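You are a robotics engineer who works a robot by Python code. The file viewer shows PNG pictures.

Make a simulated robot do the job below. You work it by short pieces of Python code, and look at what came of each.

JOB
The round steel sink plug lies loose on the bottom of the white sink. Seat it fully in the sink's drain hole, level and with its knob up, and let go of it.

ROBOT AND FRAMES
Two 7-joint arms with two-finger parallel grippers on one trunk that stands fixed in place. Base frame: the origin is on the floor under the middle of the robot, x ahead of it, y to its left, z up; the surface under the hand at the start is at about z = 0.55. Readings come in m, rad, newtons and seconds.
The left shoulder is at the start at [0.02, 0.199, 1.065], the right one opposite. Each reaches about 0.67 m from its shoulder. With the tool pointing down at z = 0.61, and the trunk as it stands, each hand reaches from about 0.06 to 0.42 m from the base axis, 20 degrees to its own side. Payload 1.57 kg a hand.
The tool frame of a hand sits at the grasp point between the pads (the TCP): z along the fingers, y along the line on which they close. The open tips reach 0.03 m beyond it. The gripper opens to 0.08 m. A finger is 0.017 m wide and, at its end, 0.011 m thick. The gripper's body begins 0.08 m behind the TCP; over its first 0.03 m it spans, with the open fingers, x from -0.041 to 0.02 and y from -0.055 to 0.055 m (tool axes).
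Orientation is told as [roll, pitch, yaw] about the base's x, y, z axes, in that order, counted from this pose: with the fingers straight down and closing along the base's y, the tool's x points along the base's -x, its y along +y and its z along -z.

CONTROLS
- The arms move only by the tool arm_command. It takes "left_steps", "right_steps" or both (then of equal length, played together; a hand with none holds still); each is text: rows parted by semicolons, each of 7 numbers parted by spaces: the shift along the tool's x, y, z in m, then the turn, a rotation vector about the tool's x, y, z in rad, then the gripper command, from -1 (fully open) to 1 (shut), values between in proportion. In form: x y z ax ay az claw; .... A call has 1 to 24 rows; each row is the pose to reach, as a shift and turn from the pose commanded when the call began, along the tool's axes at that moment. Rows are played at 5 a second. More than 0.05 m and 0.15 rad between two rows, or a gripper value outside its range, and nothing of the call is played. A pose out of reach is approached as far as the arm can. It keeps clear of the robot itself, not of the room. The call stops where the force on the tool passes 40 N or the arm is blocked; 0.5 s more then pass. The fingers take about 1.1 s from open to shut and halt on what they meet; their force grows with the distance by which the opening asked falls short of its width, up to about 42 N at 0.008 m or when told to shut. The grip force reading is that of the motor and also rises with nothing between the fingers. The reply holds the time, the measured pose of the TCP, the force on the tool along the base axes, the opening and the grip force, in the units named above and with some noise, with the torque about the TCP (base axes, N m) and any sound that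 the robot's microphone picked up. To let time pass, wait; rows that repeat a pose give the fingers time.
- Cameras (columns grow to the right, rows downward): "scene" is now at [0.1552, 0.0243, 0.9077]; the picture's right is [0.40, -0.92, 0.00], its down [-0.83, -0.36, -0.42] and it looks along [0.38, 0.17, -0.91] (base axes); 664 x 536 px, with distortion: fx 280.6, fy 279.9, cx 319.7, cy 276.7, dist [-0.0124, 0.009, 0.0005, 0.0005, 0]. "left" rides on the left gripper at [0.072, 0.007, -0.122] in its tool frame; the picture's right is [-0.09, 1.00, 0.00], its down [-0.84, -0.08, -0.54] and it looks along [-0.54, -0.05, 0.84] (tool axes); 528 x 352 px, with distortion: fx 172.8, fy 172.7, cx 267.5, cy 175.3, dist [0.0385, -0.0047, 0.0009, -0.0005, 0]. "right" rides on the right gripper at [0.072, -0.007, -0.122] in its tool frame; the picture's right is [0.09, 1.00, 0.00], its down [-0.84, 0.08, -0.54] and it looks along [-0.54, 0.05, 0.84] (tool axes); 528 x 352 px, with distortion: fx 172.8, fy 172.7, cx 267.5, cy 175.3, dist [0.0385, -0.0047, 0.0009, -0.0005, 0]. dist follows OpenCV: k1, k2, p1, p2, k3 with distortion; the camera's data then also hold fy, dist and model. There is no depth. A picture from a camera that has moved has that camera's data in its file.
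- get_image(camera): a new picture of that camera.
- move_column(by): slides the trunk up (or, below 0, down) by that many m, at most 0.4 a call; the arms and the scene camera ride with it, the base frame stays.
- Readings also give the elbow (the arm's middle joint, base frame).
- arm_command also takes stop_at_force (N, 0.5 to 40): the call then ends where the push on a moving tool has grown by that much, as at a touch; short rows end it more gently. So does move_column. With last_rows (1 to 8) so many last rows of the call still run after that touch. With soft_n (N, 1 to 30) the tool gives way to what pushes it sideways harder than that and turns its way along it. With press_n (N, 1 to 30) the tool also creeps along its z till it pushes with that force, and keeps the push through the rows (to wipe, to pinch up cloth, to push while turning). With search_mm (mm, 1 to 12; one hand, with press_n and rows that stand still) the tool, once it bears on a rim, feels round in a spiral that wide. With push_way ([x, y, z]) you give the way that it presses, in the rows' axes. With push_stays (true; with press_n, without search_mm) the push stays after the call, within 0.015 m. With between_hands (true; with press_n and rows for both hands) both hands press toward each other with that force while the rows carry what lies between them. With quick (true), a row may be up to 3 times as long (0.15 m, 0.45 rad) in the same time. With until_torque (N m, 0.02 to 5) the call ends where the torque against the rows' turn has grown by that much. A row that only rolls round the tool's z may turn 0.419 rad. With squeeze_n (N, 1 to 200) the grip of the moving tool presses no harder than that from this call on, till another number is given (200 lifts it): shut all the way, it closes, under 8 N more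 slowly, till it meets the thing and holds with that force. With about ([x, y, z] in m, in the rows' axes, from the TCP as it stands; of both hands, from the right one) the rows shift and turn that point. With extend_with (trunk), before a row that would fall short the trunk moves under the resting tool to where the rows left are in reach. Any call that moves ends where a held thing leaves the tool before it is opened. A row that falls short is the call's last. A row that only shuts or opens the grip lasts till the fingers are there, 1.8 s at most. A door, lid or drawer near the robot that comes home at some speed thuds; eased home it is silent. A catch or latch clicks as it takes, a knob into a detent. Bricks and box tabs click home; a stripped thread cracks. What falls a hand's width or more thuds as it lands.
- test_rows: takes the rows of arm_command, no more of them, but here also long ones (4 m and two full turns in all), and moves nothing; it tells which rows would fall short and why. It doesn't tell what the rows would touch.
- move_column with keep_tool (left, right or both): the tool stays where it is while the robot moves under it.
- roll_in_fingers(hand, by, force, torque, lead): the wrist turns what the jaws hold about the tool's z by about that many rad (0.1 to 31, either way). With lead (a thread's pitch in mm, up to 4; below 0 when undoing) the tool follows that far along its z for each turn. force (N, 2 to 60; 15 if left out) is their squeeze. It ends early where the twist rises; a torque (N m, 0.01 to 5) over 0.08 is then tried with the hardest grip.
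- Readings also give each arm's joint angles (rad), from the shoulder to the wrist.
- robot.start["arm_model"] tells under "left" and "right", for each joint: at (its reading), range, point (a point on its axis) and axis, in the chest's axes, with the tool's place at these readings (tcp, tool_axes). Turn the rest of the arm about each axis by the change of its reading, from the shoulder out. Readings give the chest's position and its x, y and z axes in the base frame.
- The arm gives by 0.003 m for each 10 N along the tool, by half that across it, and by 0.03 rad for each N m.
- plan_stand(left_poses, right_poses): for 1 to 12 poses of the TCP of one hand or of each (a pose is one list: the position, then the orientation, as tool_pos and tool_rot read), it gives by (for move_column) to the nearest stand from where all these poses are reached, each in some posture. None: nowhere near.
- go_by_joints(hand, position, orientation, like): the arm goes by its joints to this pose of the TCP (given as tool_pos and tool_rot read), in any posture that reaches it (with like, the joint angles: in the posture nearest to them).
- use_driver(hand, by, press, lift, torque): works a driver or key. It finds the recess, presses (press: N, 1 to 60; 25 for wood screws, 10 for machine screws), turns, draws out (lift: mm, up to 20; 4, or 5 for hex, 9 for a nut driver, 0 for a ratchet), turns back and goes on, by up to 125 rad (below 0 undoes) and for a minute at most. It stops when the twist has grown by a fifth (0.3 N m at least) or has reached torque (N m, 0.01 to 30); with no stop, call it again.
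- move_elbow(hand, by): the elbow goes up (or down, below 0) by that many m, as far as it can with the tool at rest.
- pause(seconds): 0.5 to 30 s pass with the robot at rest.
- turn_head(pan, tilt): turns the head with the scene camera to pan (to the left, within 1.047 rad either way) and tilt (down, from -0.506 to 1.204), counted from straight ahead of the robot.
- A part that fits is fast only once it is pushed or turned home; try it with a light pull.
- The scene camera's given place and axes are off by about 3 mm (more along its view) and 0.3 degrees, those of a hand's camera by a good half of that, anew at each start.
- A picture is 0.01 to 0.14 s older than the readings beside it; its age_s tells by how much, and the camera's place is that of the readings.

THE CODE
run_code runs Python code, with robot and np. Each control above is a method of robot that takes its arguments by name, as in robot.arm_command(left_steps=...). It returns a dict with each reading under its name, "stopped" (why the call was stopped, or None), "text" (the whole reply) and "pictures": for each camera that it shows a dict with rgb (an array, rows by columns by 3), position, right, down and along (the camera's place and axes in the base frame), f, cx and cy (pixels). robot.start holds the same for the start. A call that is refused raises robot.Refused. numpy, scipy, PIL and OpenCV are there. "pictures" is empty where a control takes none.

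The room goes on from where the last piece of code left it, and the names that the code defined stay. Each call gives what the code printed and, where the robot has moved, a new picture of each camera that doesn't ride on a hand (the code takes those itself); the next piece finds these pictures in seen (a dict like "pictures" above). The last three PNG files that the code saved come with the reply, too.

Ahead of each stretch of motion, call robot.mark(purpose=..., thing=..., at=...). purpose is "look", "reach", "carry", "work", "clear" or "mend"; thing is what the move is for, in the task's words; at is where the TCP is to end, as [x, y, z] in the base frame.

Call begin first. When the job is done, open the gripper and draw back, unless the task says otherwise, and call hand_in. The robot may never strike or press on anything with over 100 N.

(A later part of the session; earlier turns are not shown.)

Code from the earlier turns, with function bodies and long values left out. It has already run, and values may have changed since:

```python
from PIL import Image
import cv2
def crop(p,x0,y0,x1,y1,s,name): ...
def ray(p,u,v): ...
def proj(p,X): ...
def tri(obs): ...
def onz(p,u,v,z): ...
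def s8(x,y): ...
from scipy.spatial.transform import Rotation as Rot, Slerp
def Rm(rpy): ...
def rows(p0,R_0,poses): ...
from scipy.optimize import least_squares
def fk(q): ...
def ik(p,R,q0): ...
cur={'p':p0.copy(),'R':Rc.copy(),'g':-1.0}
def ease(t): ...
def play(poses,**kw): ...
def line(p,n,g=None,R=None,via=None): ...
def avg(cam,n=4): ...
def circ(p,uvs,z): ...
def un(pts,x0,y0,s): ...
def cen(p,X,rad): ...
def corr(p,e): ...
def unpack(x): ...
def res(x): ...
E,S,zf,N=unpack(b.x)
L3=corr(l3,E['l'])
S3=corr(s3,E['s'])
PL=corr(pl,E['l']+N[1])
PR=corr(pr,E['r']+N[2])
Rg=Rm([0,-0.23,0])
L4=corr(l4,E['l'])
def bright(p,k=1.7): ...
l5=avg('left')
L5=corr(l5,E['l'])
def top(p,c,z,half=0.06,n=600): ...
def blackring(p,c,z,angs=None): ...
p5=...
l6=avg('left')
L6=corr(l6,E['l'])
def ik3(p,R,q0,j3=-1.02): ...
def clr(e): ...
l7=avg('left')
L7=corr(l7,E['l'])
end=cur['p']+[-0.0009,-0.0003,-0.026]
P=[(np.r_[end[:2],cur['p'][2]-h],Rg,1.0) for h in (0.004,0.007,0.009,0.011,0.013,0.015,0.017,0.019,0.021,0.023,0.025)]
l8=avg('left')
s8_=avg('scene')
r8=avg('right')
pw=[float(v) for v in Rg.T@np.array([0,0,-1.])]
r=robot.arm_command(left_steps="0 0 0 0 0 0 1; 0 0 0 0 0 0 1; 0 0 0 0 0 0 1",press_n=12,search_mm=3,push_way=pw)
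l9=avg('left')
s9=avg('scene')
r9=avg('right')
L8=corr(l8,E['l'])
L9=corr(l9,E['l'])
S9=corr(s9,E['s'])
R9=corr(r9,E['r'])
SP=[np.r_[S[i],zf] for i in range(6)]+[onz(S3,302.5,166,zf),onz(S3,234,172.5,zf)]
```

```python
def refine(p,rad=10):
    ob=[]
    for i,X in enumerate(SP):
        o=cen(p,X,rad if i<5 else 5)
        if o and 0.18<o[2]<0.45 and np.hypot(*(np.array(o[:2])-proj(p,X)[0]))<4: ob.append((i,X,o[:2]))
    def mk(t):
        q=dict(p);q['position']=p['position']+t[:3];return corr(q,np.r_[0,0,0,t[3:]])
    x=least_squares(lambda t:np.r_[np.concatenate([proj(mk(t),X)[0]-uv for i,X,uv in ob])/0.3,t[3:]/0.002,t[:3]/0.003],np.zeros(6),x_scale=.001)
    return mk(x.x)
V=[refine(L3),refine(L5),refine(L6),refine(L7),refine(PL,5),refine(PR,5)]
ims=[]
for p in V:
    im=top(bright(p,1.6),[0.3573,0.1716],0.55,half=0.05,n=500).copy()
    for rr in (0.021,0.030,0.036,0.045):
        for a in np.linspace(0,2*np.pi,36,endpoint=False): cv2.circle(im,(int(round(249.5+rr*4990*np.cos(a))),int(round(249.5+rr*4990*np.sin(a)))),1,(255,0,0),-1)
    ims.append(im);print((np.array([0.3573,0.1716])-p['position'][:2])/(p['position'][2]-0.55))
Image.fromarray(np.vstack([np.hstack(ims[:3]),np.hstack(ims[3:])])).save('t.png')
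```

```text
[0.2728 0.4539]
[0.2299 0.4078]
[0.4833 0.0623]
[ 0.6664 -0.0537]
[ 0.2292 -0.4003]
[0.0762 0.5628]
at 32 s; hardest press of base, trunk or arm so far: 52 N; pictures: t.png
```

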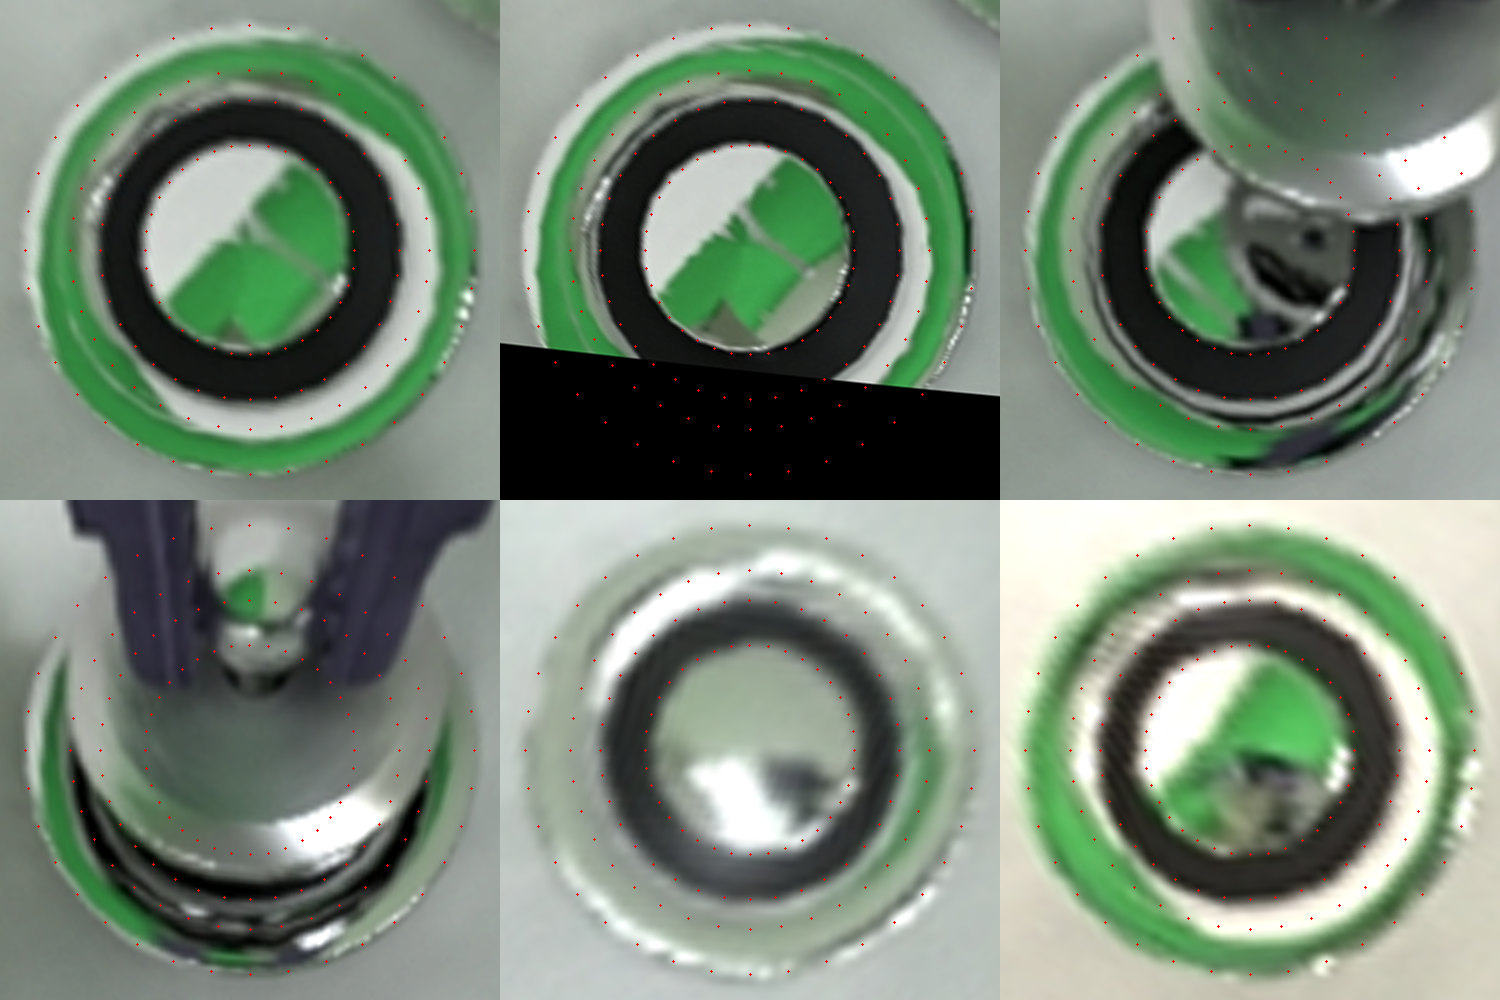

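```python
def rel(ds,g=1.0):
    return '; '.join(' '.join('%.5f'%x for x in [*(Rg.T@np.array(d)),0,0,0,g]) for d in ds)
robot.mark(purpose="work",thing="feel the sink plug's seat in the drain hole",at=[0.354,0.1735,0.592])
ds=[[0.007*s,-0.0008*s,0] for s in (0.2,0.4,0.6,0.8,1,1,1)]
r=robot.arm_command(left_steps=rel(ds),press_n=6,push_way=pw);print(r['text'])
l10=avg('left');r10=avg('right');L10=refine(corr(l10,E['l']));print(L10['position'])
Image.fromarray(np.hstack([top(bright(L10),[0.3573,0.1716],0.553),top(bright(refine(corr(r10,E['r']),5),1.3),[0.3573,0.1716],0.553)])).save('t.png')
crop(bright(l10),205,75,335,185,8,'l.png')
```

```text
time_s: 33.9
left_tool_pos: [0.3498, 0.1753, 0.5914]
left_tool_rot: [-0.01, -0.233, -0.002]
left_wrist_force: [-3.5, -0.7, 6.8]
left_mean force: [-3.29, -2.04, 4.98]
left_wrist_torque: [-0.1, -0.04, -0.05]
left_opening: 0.0198
left_finger_force: 28.3
left_joint angles: [0.482, 0.318, -1.019, 0.888, 0.538, -0.817, 0.62]
left_elbow: [0.1448, 0.2517, 0.9299]
right_tool_pos: [0.395, -0.0667, 0.9271]
right_tool_rot: [0.001, 0.0, 0.002]
right_wrist_force: [-0.4, -0.2, -0.5]
right_mean force: [-0.17, -0.13, -0.43]
right_wrist_torque: [-0.02, -0.03, 0.04]
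right_opening: 0.08
right_finger_force: 0.1
right_joint angles: [1.29, 0.213, -1.077, 1.306, 1.171, -1.895, 0.956]
right_elbow: [0.2511, -0.2279, 1.0764]
left joints allow a turn about the tool's z of: [4.189, -3.142]
trunk travel left (down, up): [-0.506, 0.734]
chest position: [-0.0008, 0.0004, 1.1313]
chest axes: [[1.0, 0.0, -0.0004], [0.0, 1.0, -0.0002], [0.0004, 0.0002, 1.0]]
head pan, tilt: [0.412, 1.138]
hardest press of base, trunk or arm so far: 52 N
stops so far: 1
[0.2506 0.1816 0.692 ]
at 34 s; hardest press of base, trunk or arm so far: 52 N; pictures: scene, t.png, l.png
```

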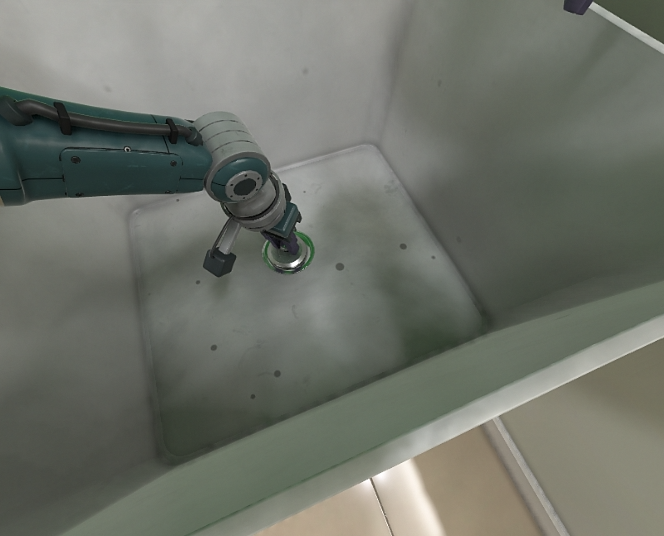

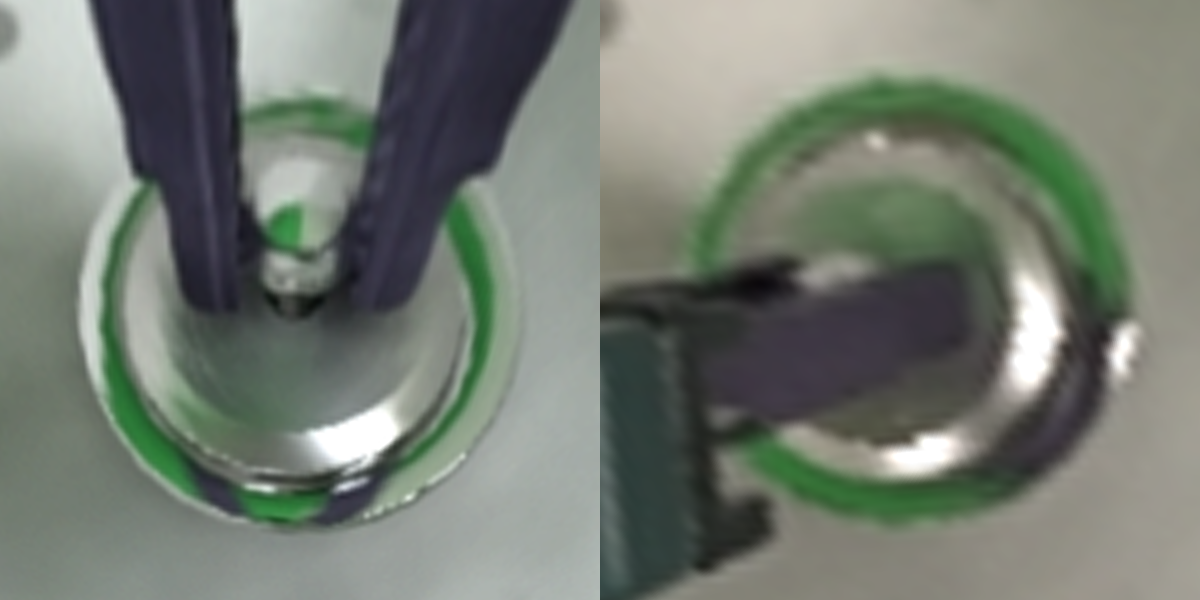

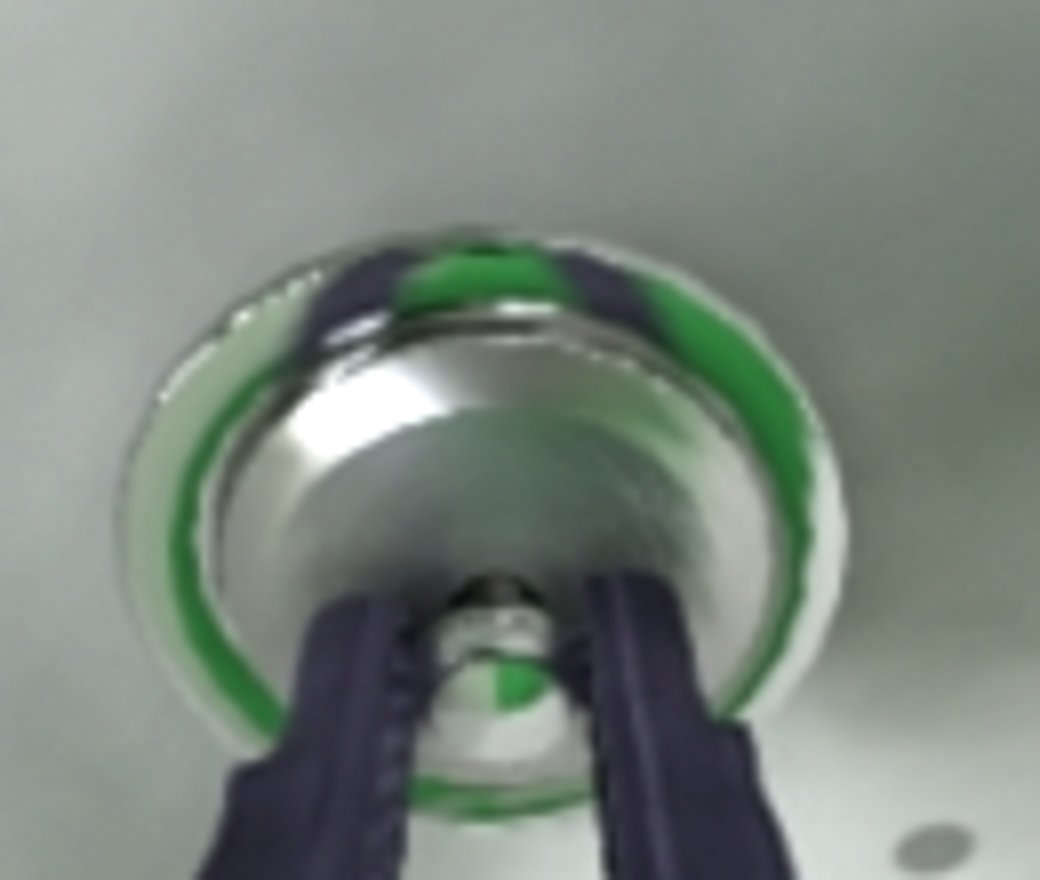

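```python
robot.mark(purpose="work",thing="feel the sink plug's seat in the drain hole",at=[0.354,0.1735,0.592])
ds=[[0.007*s,-0.0035*min(1,1.5*s),0] for s in (0.2,0.4,0.6,0.8,1,1,1)]
r=robot.arm_command(left_steps=rel(ds),press_n=6,push_way=pw);print(r['text'])
l11=avg('left');r11=avg('right');L11=refine(corr(l11,E['l']));print(L11['position'])
Image.fromarray(np.hstack([top(bright(L11),[0.3573,0.1716],0.553),top(bright(refine(corr(r11,E['r']),5),1.3),[0.3573,0.1716],0.553)])).save('t.png')
crop(bright(l11),205,75,335,185,8,'l.png')
```

```text
time_s: 35.6
left_tool_pos: [0.3585, 0.1727, 0.592]
left_tool_rot: [-0.004, -0.229, -0.003]
left_wrist_force: [-1.6, 0.9, 3.8]
left_mean force: [-1.06, 0.53, 2.7]
left_wrist_torque: [-0.03, 0.02, 0.02]
left_opening: 0.0198
left_finger_force: 27.6
left_joint angles: [0.515, 0.274, -1.016, 0.805, 0.555, -0.803, 0.586]
left_elbow: [0.1474, 0.242, 0.9316]
right_tool_pos: [0.3954, -0.0663, 0.9273]
right_tool_rot: [0.001, 0.0, 0.002]
right_wrist_force: [0.3, -0.5, -0.7]
right_mean force: [-0.08, -0.34, -0.23]
right_wrist_torque: [0.01, -0.03, -0.02]
right_opening: 0.08
right_finger_force: 0.1
right_joint angles: [1.29, 0.213, -1.077, 1.306, 1.171, -1.895, 0.956]
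right_elbow: [0.2511, -0.2279, 1.0764]
left joints allow a turn about the tool's z of: [4.014, -3.142]
trunk travel left (down, up): [-0.506, 0.734]
chest position: [-0.0006, 0.0007, 1.1314]
chest axes: [[1.0, 0.0, -0.0001], [0.0, 1.0, 0.0003], [0.0001, -0.0003, 1.0]]
head pan, tilt: [0.412, 1.138]
hardest press of base, trunk or arm so far: 52 N
stops so far: 1
[0.2593 0.179  0.6922]
at 36 s; hardest press of base, trunk or arm so far: 52 N; pictures: scene, t.png, l.png
```

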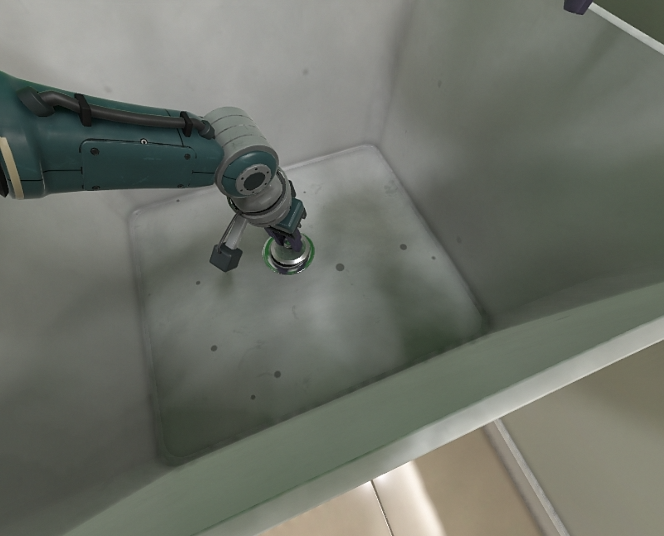

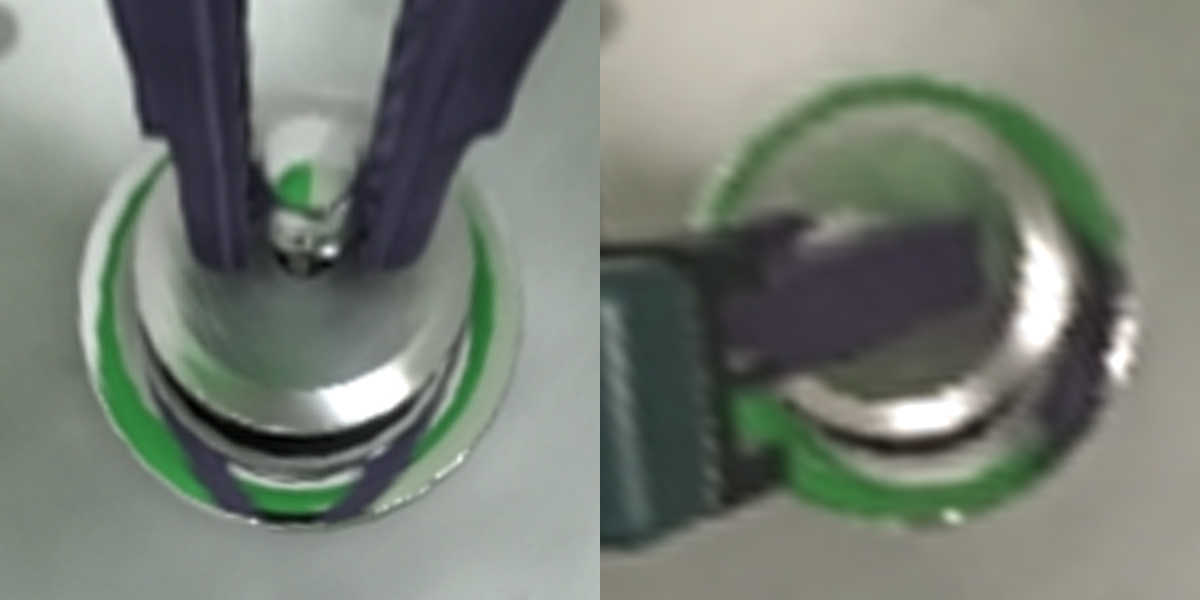

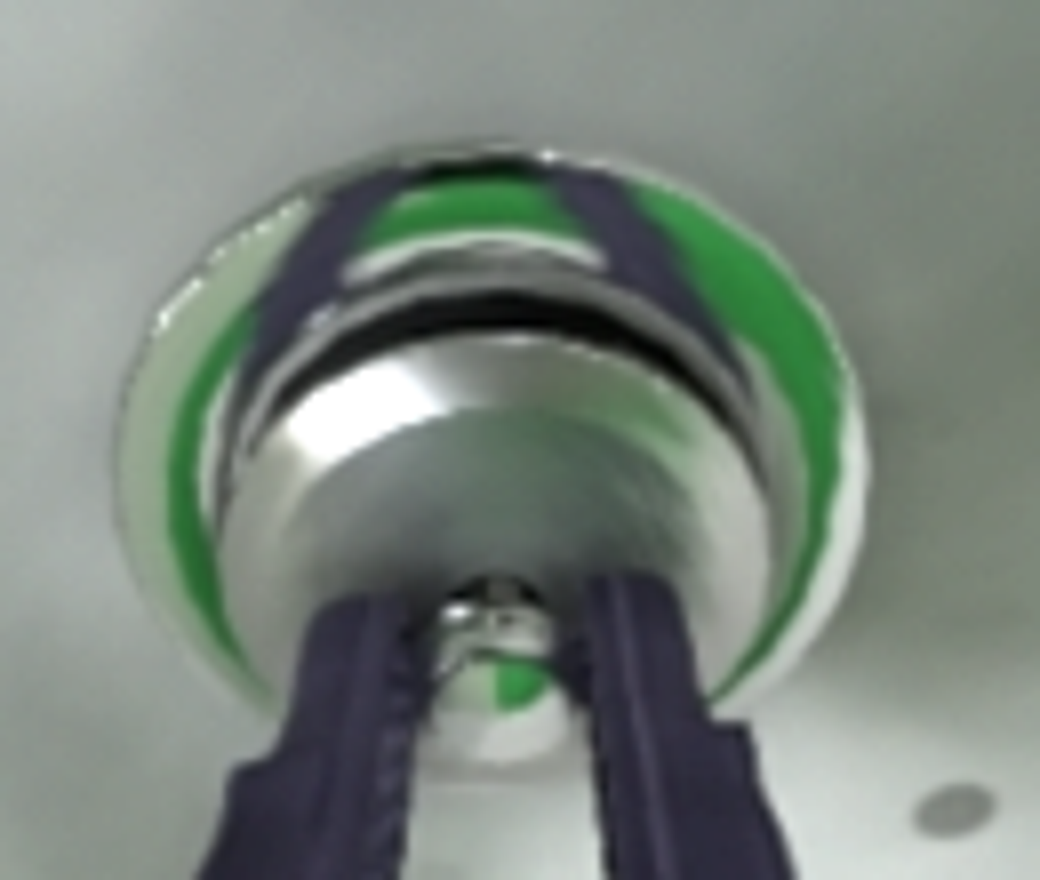

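```python
q,e=ik3(np.array([0.355,0.1727,0.595])-[0,0,0.066],Rm([0,-0.31,0]),np.array(r['left_joint angles']));print('elbow clearance',clr(fk(q)[2][3]+[0,0,0.066]))
assert clr(fk(q)[2][3]+[0,0,0.066])>0.075
ab=[float(v) for v in Rg.T@np.array([0.0063,-0.0015,-0.0415])]
robot.mark(purpose="work",thing="lead the sink plug's edge into the drain hole",at=[0.355,0.173,0.592])
st='; '.join('0 0 0 0 %.4f 0 1'%(-0.08*s) for s in (0.2,0.4,0.6,0.8,1,1,1))
r=robot.arm_command(left_steps=st,press_n=3,push_way=pw,about=ab);print(r['text'])
l12=avg('left');L12=refine(corr(l12,E['l']))
def axes(p): return np.array([p['right'],p['down'],p['along']]).T
L5r=refine(L5);c5=circ(L5r,p5,0.554)[0];pc=axes(L5r).T@(np.r_[c5[:2],0.554]-L5r['position'])
for nm,p in (('5',L5r),('7',refine(L7)),('8',refine(L8)),('9',refine(L9)),('10',L10),('11',L11),('12',L12)): print(nm,p['position']+axes(p)@pc,Rot.from_matrix(axes(p)@axes(L5r).T).as_rotvec())
crop(bright(l12),205,75,335,185,8,'l.png')
```

```text
elbow clearance 0.08871303162772723
time_s: 37.2
left_tool_pos: [0.3556, 0.1724, 0.5934]
left_tool_rot: [-0.005, -0.303, -0.002]
left_wrist_force: [1.7, -1.0, 2.1]
left_mean force: [0.43, 0.13, 2.39]
left_wrist_torque: [0.0, -0.01, 0.02]
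left_opening: 0.0198
left_finger_force: 27.9
left_joint angles: [0.452, 0.323, -1.018, 0.92, 0.438, -0.764, 0.698]
left_elbow: [0.1342, 0.2525, 0.9259]
right_tool_pos: [0.3952, -0.0668, 0.9271]
right_tool_rot: [0.001, 0.0, 0.002]
right_wrist_force: [-0.1, 0.1, 0.1]
right_mean force: [-0.05, 0.09, -0.2]
right_wrist_torque: [0.02, -0.06, -0.02]
right_opening: 0.08
right_finger_force: 0.0
right_joint angles: [1.29, 0.213, -1.077, 1.306, 1.171, -1.895, 0.956]
right_elbow: [0.2511, -0.2279, 1.0764]
left joints allow a turn about the tool's z of: [4.712, -3.142]
trunk travel left (down, up): [-0.506, 0.734]
chest position: [0.0011, -0.0004, 1.1306]
chest axes: [[1.0, 0.0, 0.0004], [0.0, 1.0, 0.0], [-0.0004, 0.0, 1.0]]
head pan, tilt: [0.412, 1.138]
hardest press of base, trunk or arm so far: 52 N
stops so far: 1
5 [0.4289 0.1053 0.554 ] [-0. -0.  0.]
7 [0.3573 0.1714 0.5679] [-0.0063 -0.0022 -0.0013]
8 [0.3569 0.1708 0.5539] [-0.0062 -0.0023 -0.001 ]
9 [0.354  0.1707 0.5526] [-0.0114 -0.0094 -0.017 ]
10 [0.3559 0.1728 0.5525] [-0.007  -0.0043 -0.0018]
11 [0.3643 0.1709 0.5524] [-0.0033 -0.0021 -0.0005]
12 [0.3653 0.1707 0.5532] [-0.0036 -0.0756 -0.0009]
at 37 s; hardest press of base, trunk or arm so far: 52 N; pictures: scene, l.png
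```

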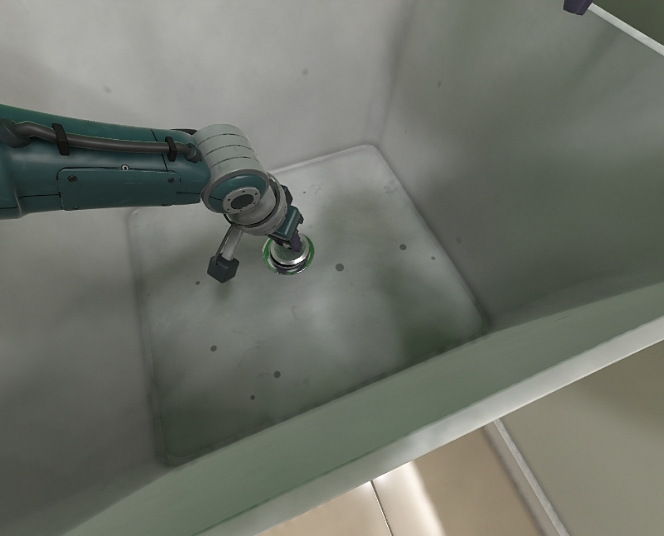

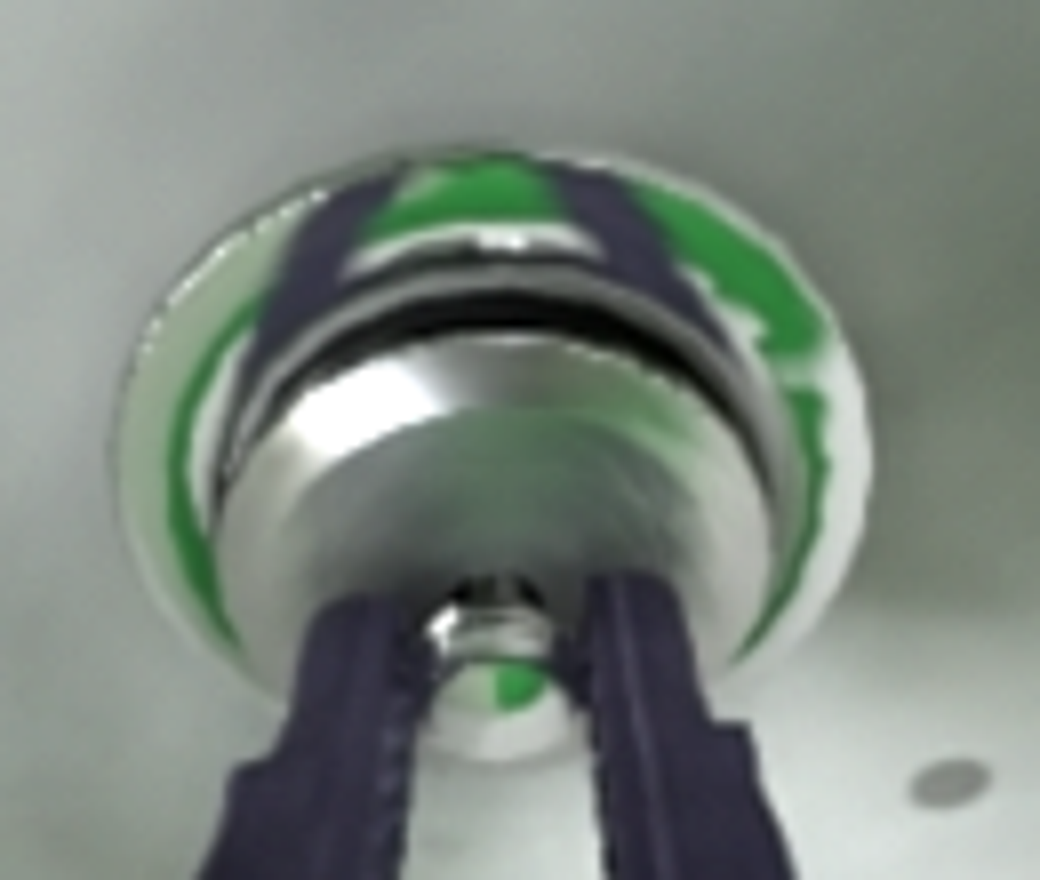

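```python
def enh(p,x0,y0,x1,y1,s):
    a=p['rgb'][y0:y1,x0:x1].astype(float);a=np.clip((a-55)*2.6,0,255).astype(np.uint8)
    return cv2.resize(a,None,fx=s,fy=s,interpolation=cv2.INTER_CUBIC)
Image.fromarray(np.hstack([enh(p,250,140,285,182,12) for p in (l7,l11,l12)])).save('c.png')
for nm,p in (('5',l5),('7',l7),('11',l11),('12',l12)):
    g=p['rgb'].astype(float).mean(2)
    print(nm,'far',g[164:177,264:269].mean(1).round());print('   near',g[113:130,266:271].mean(1).round())
r12=avg('right');s12=avg('scene')
R11=refine(corr(r11,E['r']),5);R12=refine(corr(r12,E['r']),5)
Image.fromarray(np.vstack([np.hstack([top(bright(p),[0.3573,0.1716],0.553) for p in (L11,L12)]),np.hstack([top(bright(p,1.3),[0.3573,0.1716],0.553) for p in (R11,R12)])])).save('t.png')
```

```text
5 far [103. 103. 101.  99.  98.  93.  80.  78.  73.  67.  67.  69.  71.]
   near [82. 80. 69. 72. 85. 86. 82. 81. 79. 77. 75. 73. 68. 58. 56. 55. 54.]
7 far [102. 109. 110. 111. 109.  98.  89.  89.  94.  99. 101. 102. 103.]
   near [ 0. 16. 49. 65. 75. 68. 66. 67. 67. 67. 67. 67. 67. 60. 57. 57. 57.]
11 far [ 95. 106. 109. 109. 111. 109.  94.  86.  89.  99.  98.  97.  99.]
   near [ 9.  8.  4. 42. 90. 70. 63. 64. 64. 64. 64. 64. 63. 58. 56. 56. 56.]
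12 far [ 95. 107. 111. 111. 112. 109.  91.  89.  94.  97.  98.  99. 102.]
   near [10.  9.  2. 43. 92. 67. 58. 60. 60. 60. 58. 58. 58. 59. 58. 57. 57.]
at 37 s; hardest press of base, trunk or arm so far: 52 N; pictures: c.png, t.png
```

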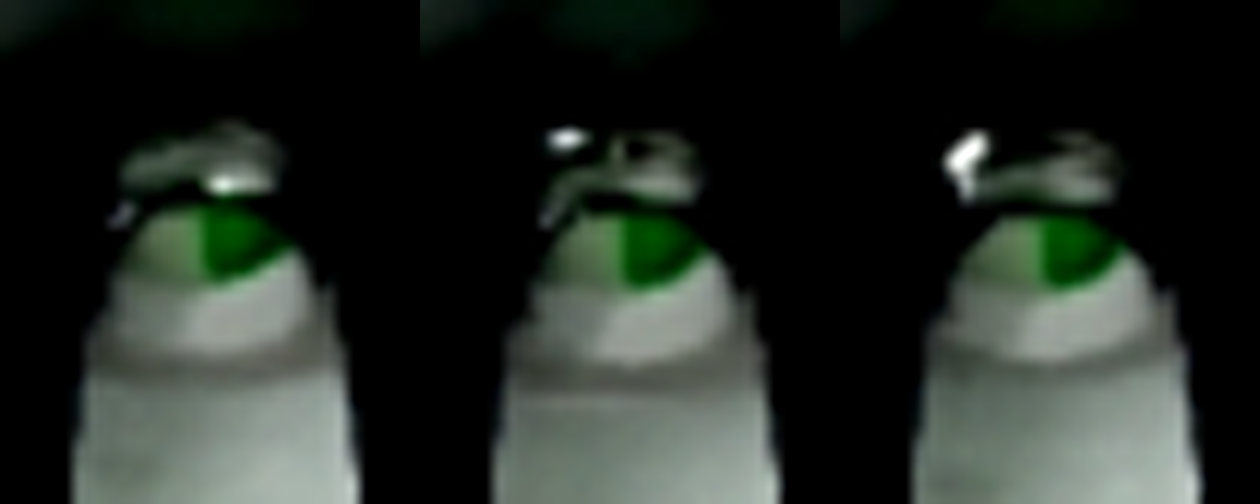

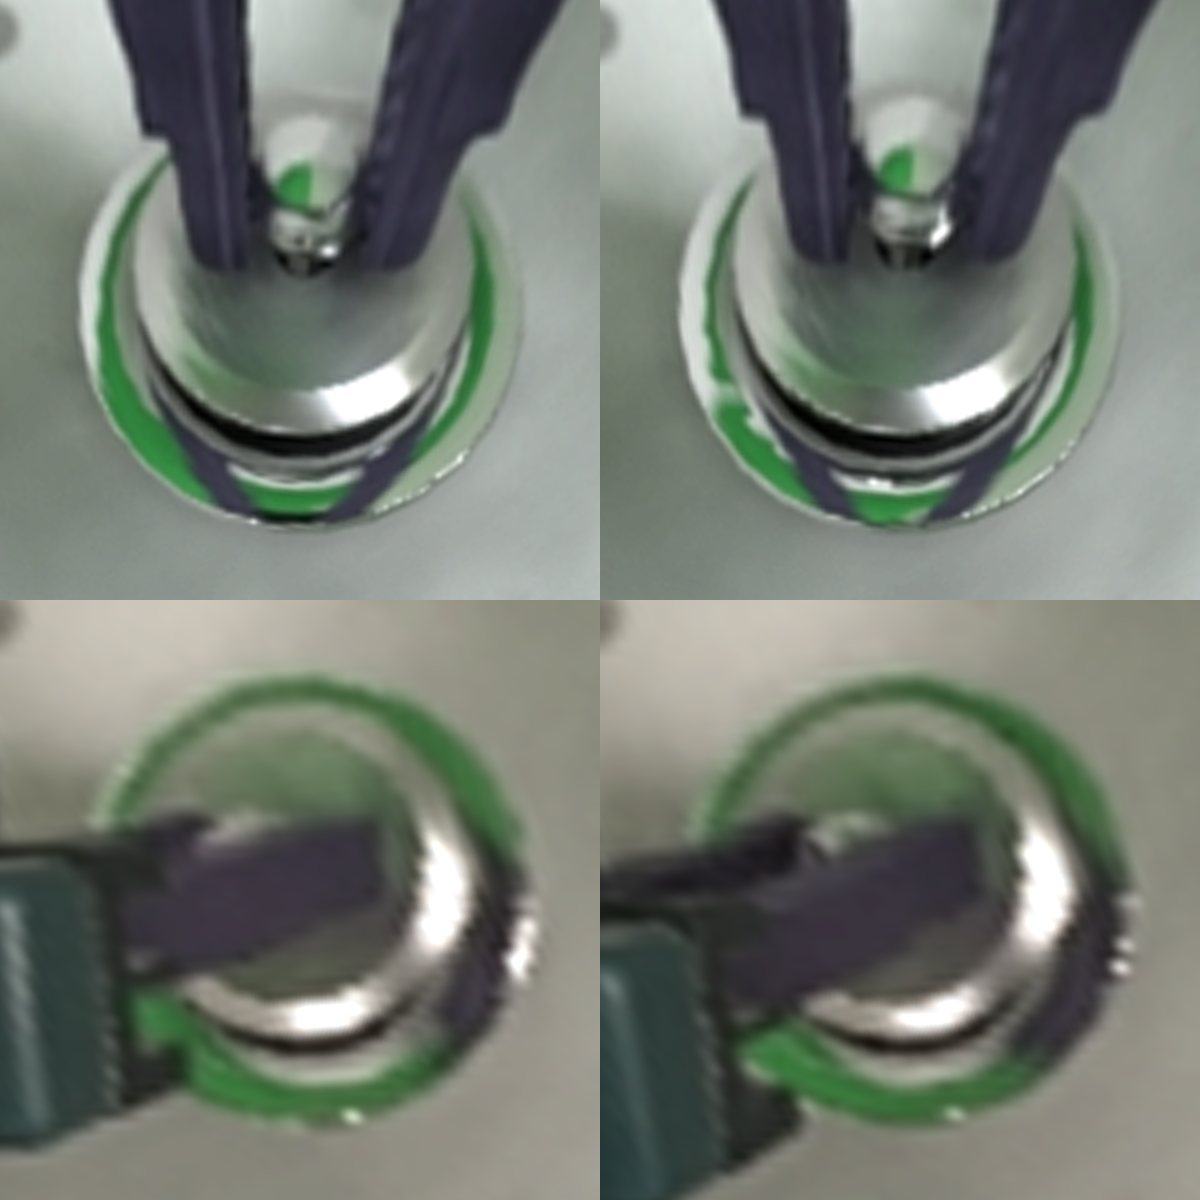

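```python
Rn=Rm([0,-0.305,0]);dw=Rn.T@np.array([-0.008,0.001,0])
robot.mark(purpose="work",thing="centre and level the sink plug in the drain hole",at=[0.350,0.1733,0.592])
st='; '.join('%.5f %.5f %.5f 0 %.4f 0 1'%(*(dw*s),0.045*t) for s,t in ((.25,0),(.5,.1),(.75,.3),(.95,.65),(1,1),(1,1)))
r=robot.arm_command(left_steps=st,press_n=3,push_way=[float(v) for v in Rn.T@np.array([0,0,-1.])],about=ab);print(r['text'])
def look():
    l=avg('left');rr=avg('right');L=refine(corr(l,E['l']));R=refine(corr(rr,E['r']),5)
    print(L['position']+axes(L)@pc,Rot.from_matrix(axes(L)@axes(L5r).T).as_rotvec())
    Image.fromarray(np.hstack([top(bright(L),[0.3573,0.1716],0.5525),top(bright(R,1.3),[0.3573,0.1716],0.5525)])).save('t.png')
    crop(bright(l),205,75,335,185,8,'l.png');return L,R
L13,R13=look()
```

```text
time_s: 39.0
left_tool_pos: [0.3483, 0.1738, 0.5918]
left_tool_rot: [-0.004, -0.266, -0.002]
left_wrist_force: [-1.0, -0.3, 3.8]
left_wrist_torque: [0.04, -0.11, -0.01]
left_opening: 0.0198
left_finger_force: 27.6
left_joint angles: [0.454, 0.33, -1.016, 0.93, 0.476, -0.803, 0.67]
left_elbow: [0.1337, 0.2564, 0.9271]
right_tool_pos: [0.3948, -0.0668, 0.9269]
right_tool_rot: [0.001, 0.0, 0.002]
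right_wrist_force: [1.2, 0.4, 0.2]
right_wrist_torque: [-0.02, -0.01, -0.01]
right_opening: 0.08
right_finger_force: 0.0
right_joint angles: [1.29, 0.213, -1.077, 1.306, 1.171, -1.895, 0.956]
right_elbow: [0.2511, -0.2279, 1.0764]
left joints allow a turn about the tool's z of: [4.538, -3.142]
trunk travel left (down, up): [-0.506, 0.734]
chest position: [0.0007, -0.0004, 1.1307]
chest axes: [[1.0, 0.0, -0.0001], [0.0, 1.0, 0.0001], [0.0001, -0.0001, 1.0]]
head pan, tilt: [0.412, 1.138]
hardest press of base, trunk or arm so far: 52 N
stops so far: 1
[0.3566 0.1717 0.5523] [-0.0035 -0.0399 -0.0013]
at 39 s; hardest press of base, trunk or arm so far: 52 N; pictures: scene, t.png, l.png
```

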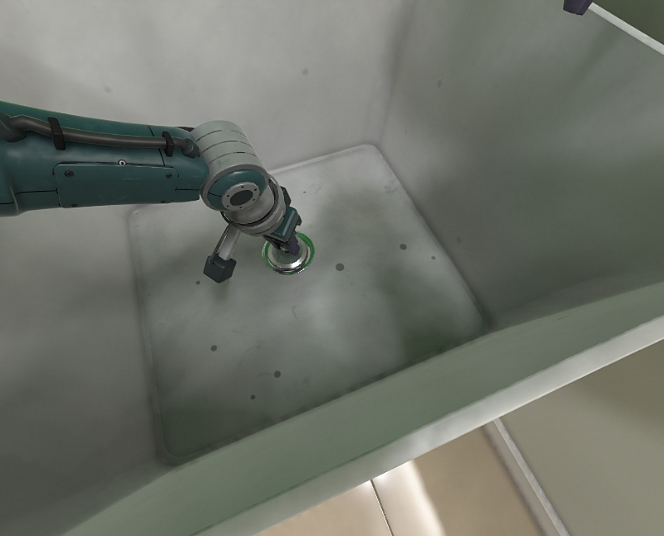

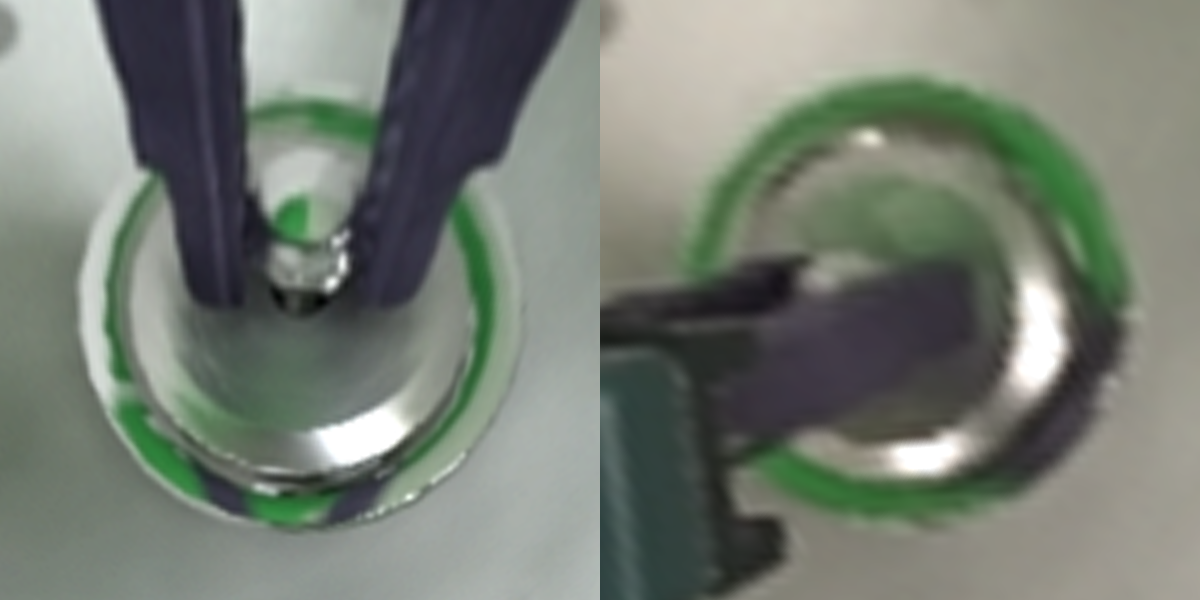

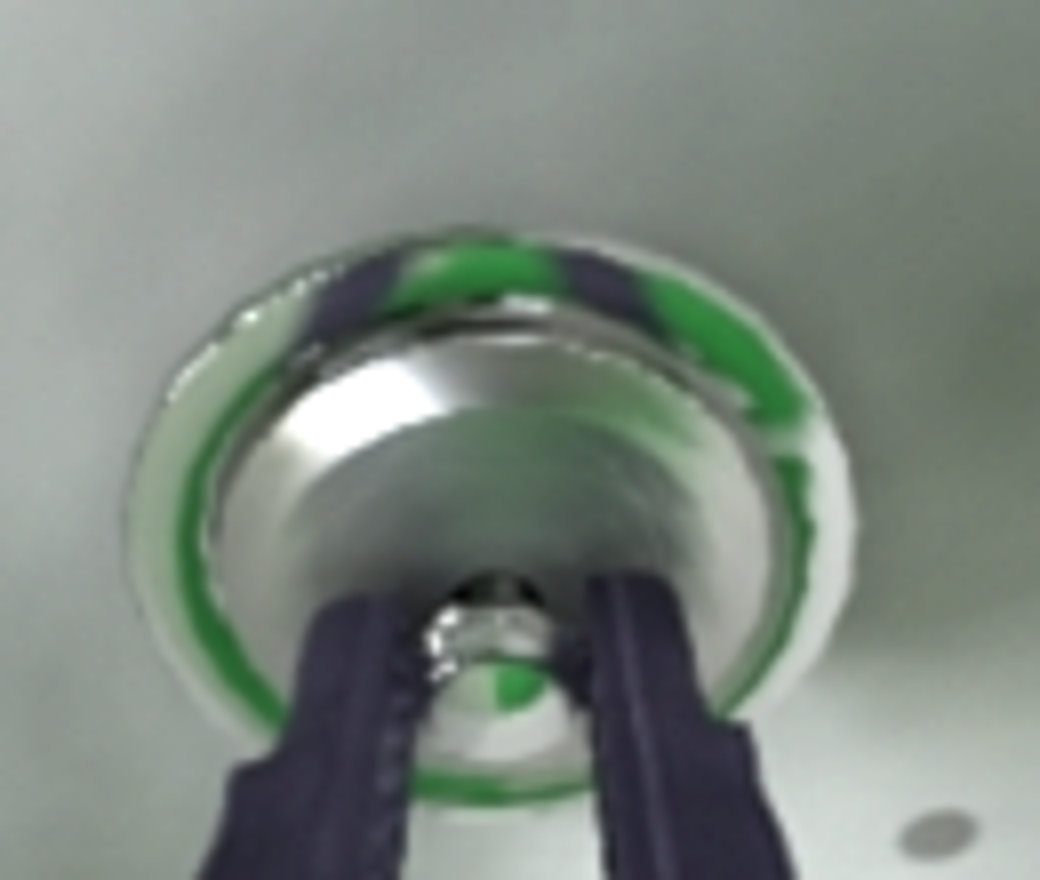

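```python
Rg=Rm([0,-0.265,0])
robot.mark(purpose="work",thing="press the sink plug home in the drain hole",at=[0.3498,0.1738,0.5915])
ds=[[0.0012,0,0.001],[0.0015,0,0.001],[0.0015,0,-0.001],[0.0015,0,-0.003],[0.0015,0,-0.005],[0.0015,0,-0.007],[0.0015,0,-0.007],[0.0015,0,-0.007]]
r=robot.arm_command(left_steps=rel(ds));print(r['text'])
L14,R14=look()
```

```text
time_s: 40.9
left_tool_pos: [0.3513, 0.1746, 0.5889]
left_tool_rot: [-0.01, -0.264, -0.003]
left_wrist_force: [-5.7, -0.8, 17.6]
left_mean force: [-5.95, -1.19, 19.55]
left_wrist_torque: [0.0, 0.02, 0.02]
left_opening: 0.0199
left_finger_force: 24.3
left_joint angles: [0.464, 0.311, -1.014, 0.88, 0.494, -0.777, 0.644]
left_elbow: [0.1384, 0.254, 0.9279]
right_tool_pos: [0.3952, -0.0662, 0.9265]
right_tool_rot: [0.001, 0.0, 0.002]
right_wrist_force: [-0.7, -0.9, 0.2]
right_mean force: [-0.04, 0.05, -0.01]
right_wrist_torque: [-0.03, 0.0, 0.04]
right_opening: 0.08
right_finger_force: 0.0
right_joint angles: [1.29, 0.213, -1.077, 1.306, 1.171, -1.895, 0.956]
right_elbow: [0.2511, -0.2279, 1.0764]
left joints allow a turn about the tool's z of: [4.363, -3.142]
trunk travel left (down, up): [-0.506, 0.734]
chest position: [0.0006, -0.0001, 1.1306]
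chest axes: [[1.0, 0.0, -0.0003], [0.0, 1.0, 0.0004], [0.0003, -0.0004, 1.0]]
head pan, tilt: [0.412, 1.138]
hardest press of base, trunk or arm so far: 52 N
stops so far: 1
[0.3582 0.1717 0.549 ] [-0.0072 -0.0366 -0.0027]
at 41 s; hardest press of base, trunk or arm so far: 52 N; pictures: scene, t.png, l.png
```

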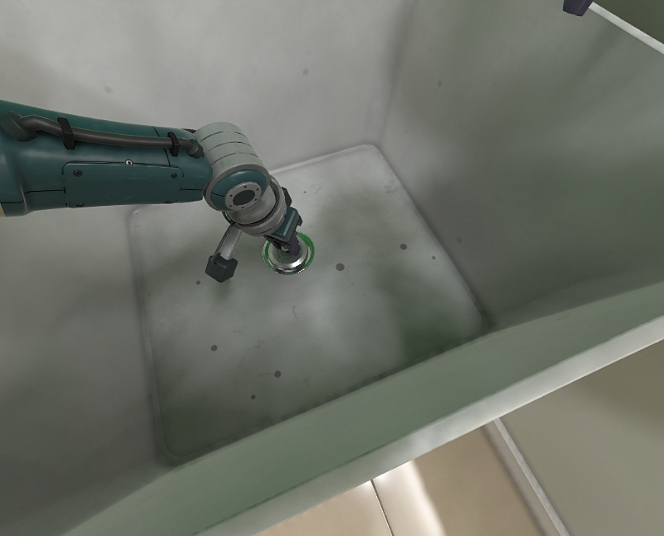

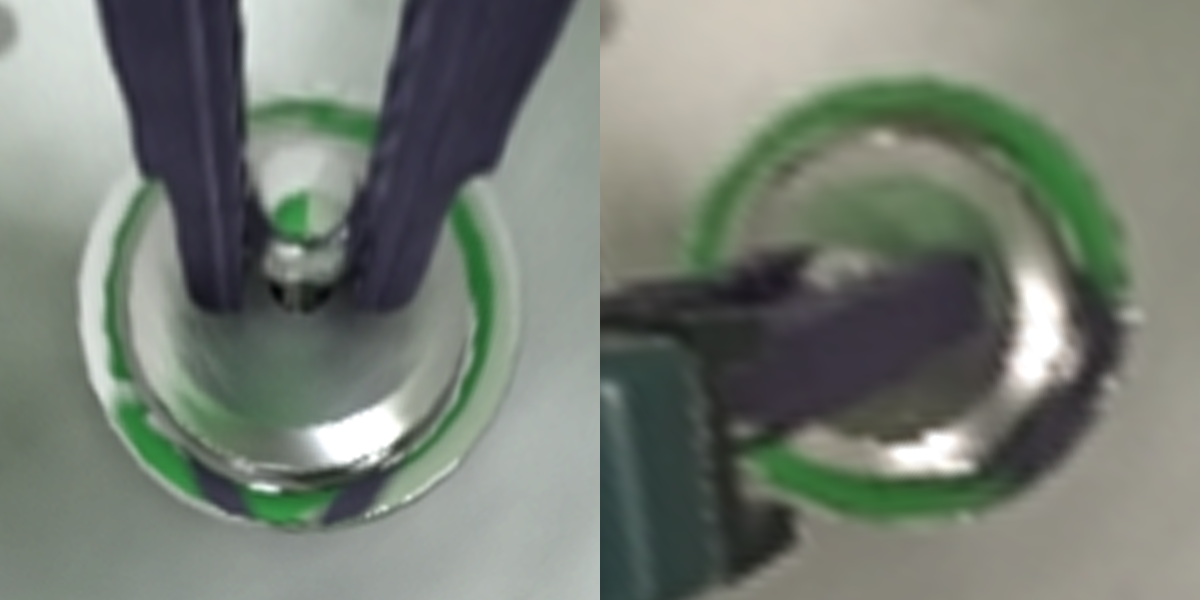

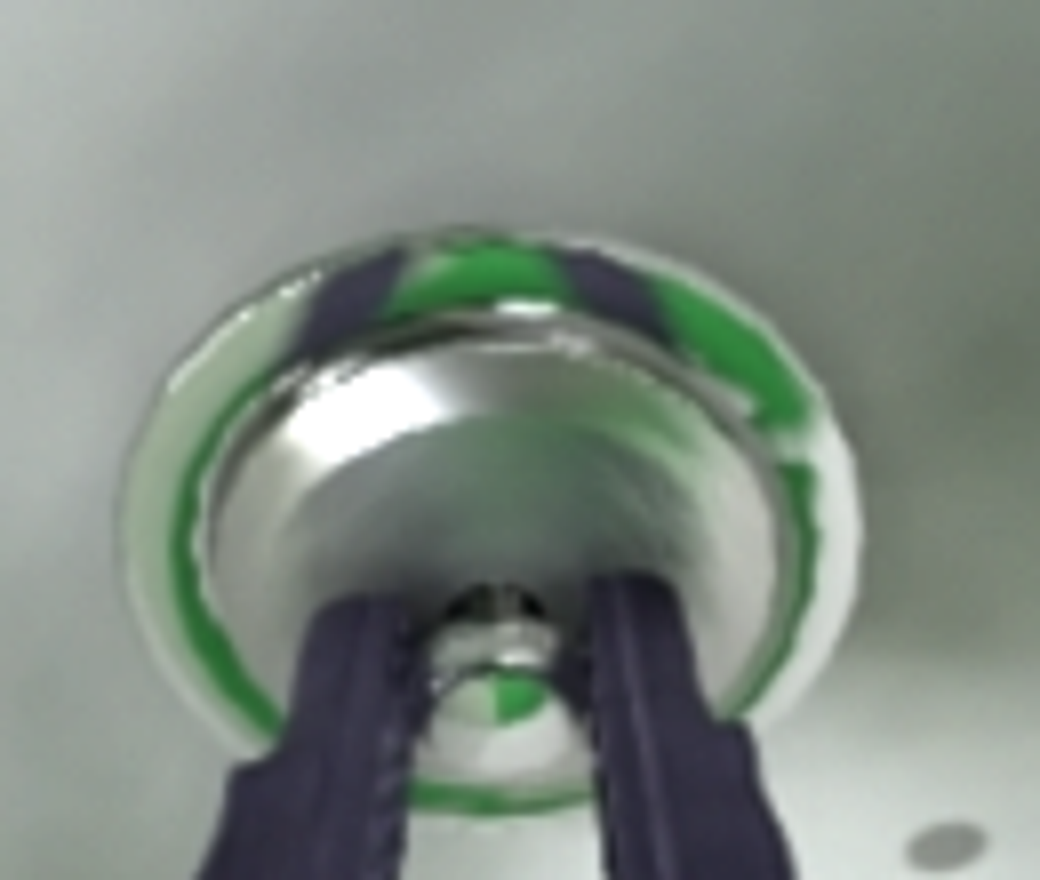

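```python
qn=np.array(r['left_joint angles']);pn=np.array(r['left_tool_pos'])
cl=[clr(fk(ik3(pn+[0,0,h-0.066],Rg,qn)[0])[2][3]+[0,0,0.066]) for h in np.linspace(0,0.11,8)];print(np.round(cl,3))
assert min(cl)>0.078
robot.mark(purpose="clear",thing="the seated sink plug",at=[0.351,0.174,0.694])
st=[rel([[0,0,0.0025]],1),rel([[0,0,0.004]],1),rel([[0,0,0.004]],-0.1)]
for i in range(1,8):
    s=ease(i/7);st.append(rel([[0,0,0.004+0.106*s]],-0.1-0.9*s))
r=robot.arm_command(left_steps='; '.join(st));print(r['text'])
l=avg('left');rr=avg('right');ss=avg('scene')
Lf=refine(corr(l,E['l']),8);Rf=refine(corr(rr,E['r']),5);Sf=refine(corr(ss,E['s']),6)
ims=[]
for p in (Lf,Rf,Sf):
    im=top(bright(p,1.4),[0.3573,0.1716],0.5525,half=0.05,n=500).copy()
    for a in np.linspace(0,2*np.pi,36,endpoint=False): cv2.circle(im,(int(round(249.5+0.034*4990*np.cos(a))),int(round(249.5+0.034*4990*np.sin(a)))),1,(255,0,0),-1)
    ims.append(im)
Image.fromarray(np.hstack(ims)).save('t.png');crop(bright(l,1.4),0,0,528,352,2,'l.png')
```

```text
[0.095 0.089 0.087 0.087 0.089 0.092 0.096 0.1  ]
time_s: 43.9
left_tool_pos: [0.3498, 0.1733, 0.6937]
left_tool_rot: [-0.003, -0.269, -0.003]
left_wrist_force: [-0.5, -0.4, 0.1]
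left_wrist_torque: [-0.01, 0.0, 0.0]
left_opening: 0.0774
left_finger_force: 0.1
left_joint angles: [0.445, 0.574, -0.935, 1.578, 0.51, -1.243, 0.796]
left_elbow: [0.1256, 0.3096, 0.9443]
right_tool_pos: [0.3954, -0.0666, 0.927]
right_tool_rot: [0.001, 0.0, 0.002]
right_wrist_force: [-0.1, 0.3, 0.6]
right_wrist_torque: [0.01, 0.01, 0.04]
right_opening: 0.08
right_finger_force: 0.1
right_joint angles: [1.29, 0.213, -1.077, 1.306, 1.171, -1.895, 0.956]
right_elbow: [0.2511, -0.2279, 1.0764]
left joints allow a turn about the tool's z of: [4.712, -3.142]
trunk travel left (down, up): [-0.506, 0.734]
chest position: [0.0008, -0.0004, 1.1306]
chest axes: [[1.0, 0.0, 0.0], [0.0, 1.0, 0.0], [0.0, 0.0, 1.0]]
head pan, tilt: [0.412, 1.138]
hardest press of base, trunk or arm so far: 52 N
stops so far: 1
at 44 s; hardest press of base, trunk or arm so far: 52 N; pictures: scene, t.png, l.png
```

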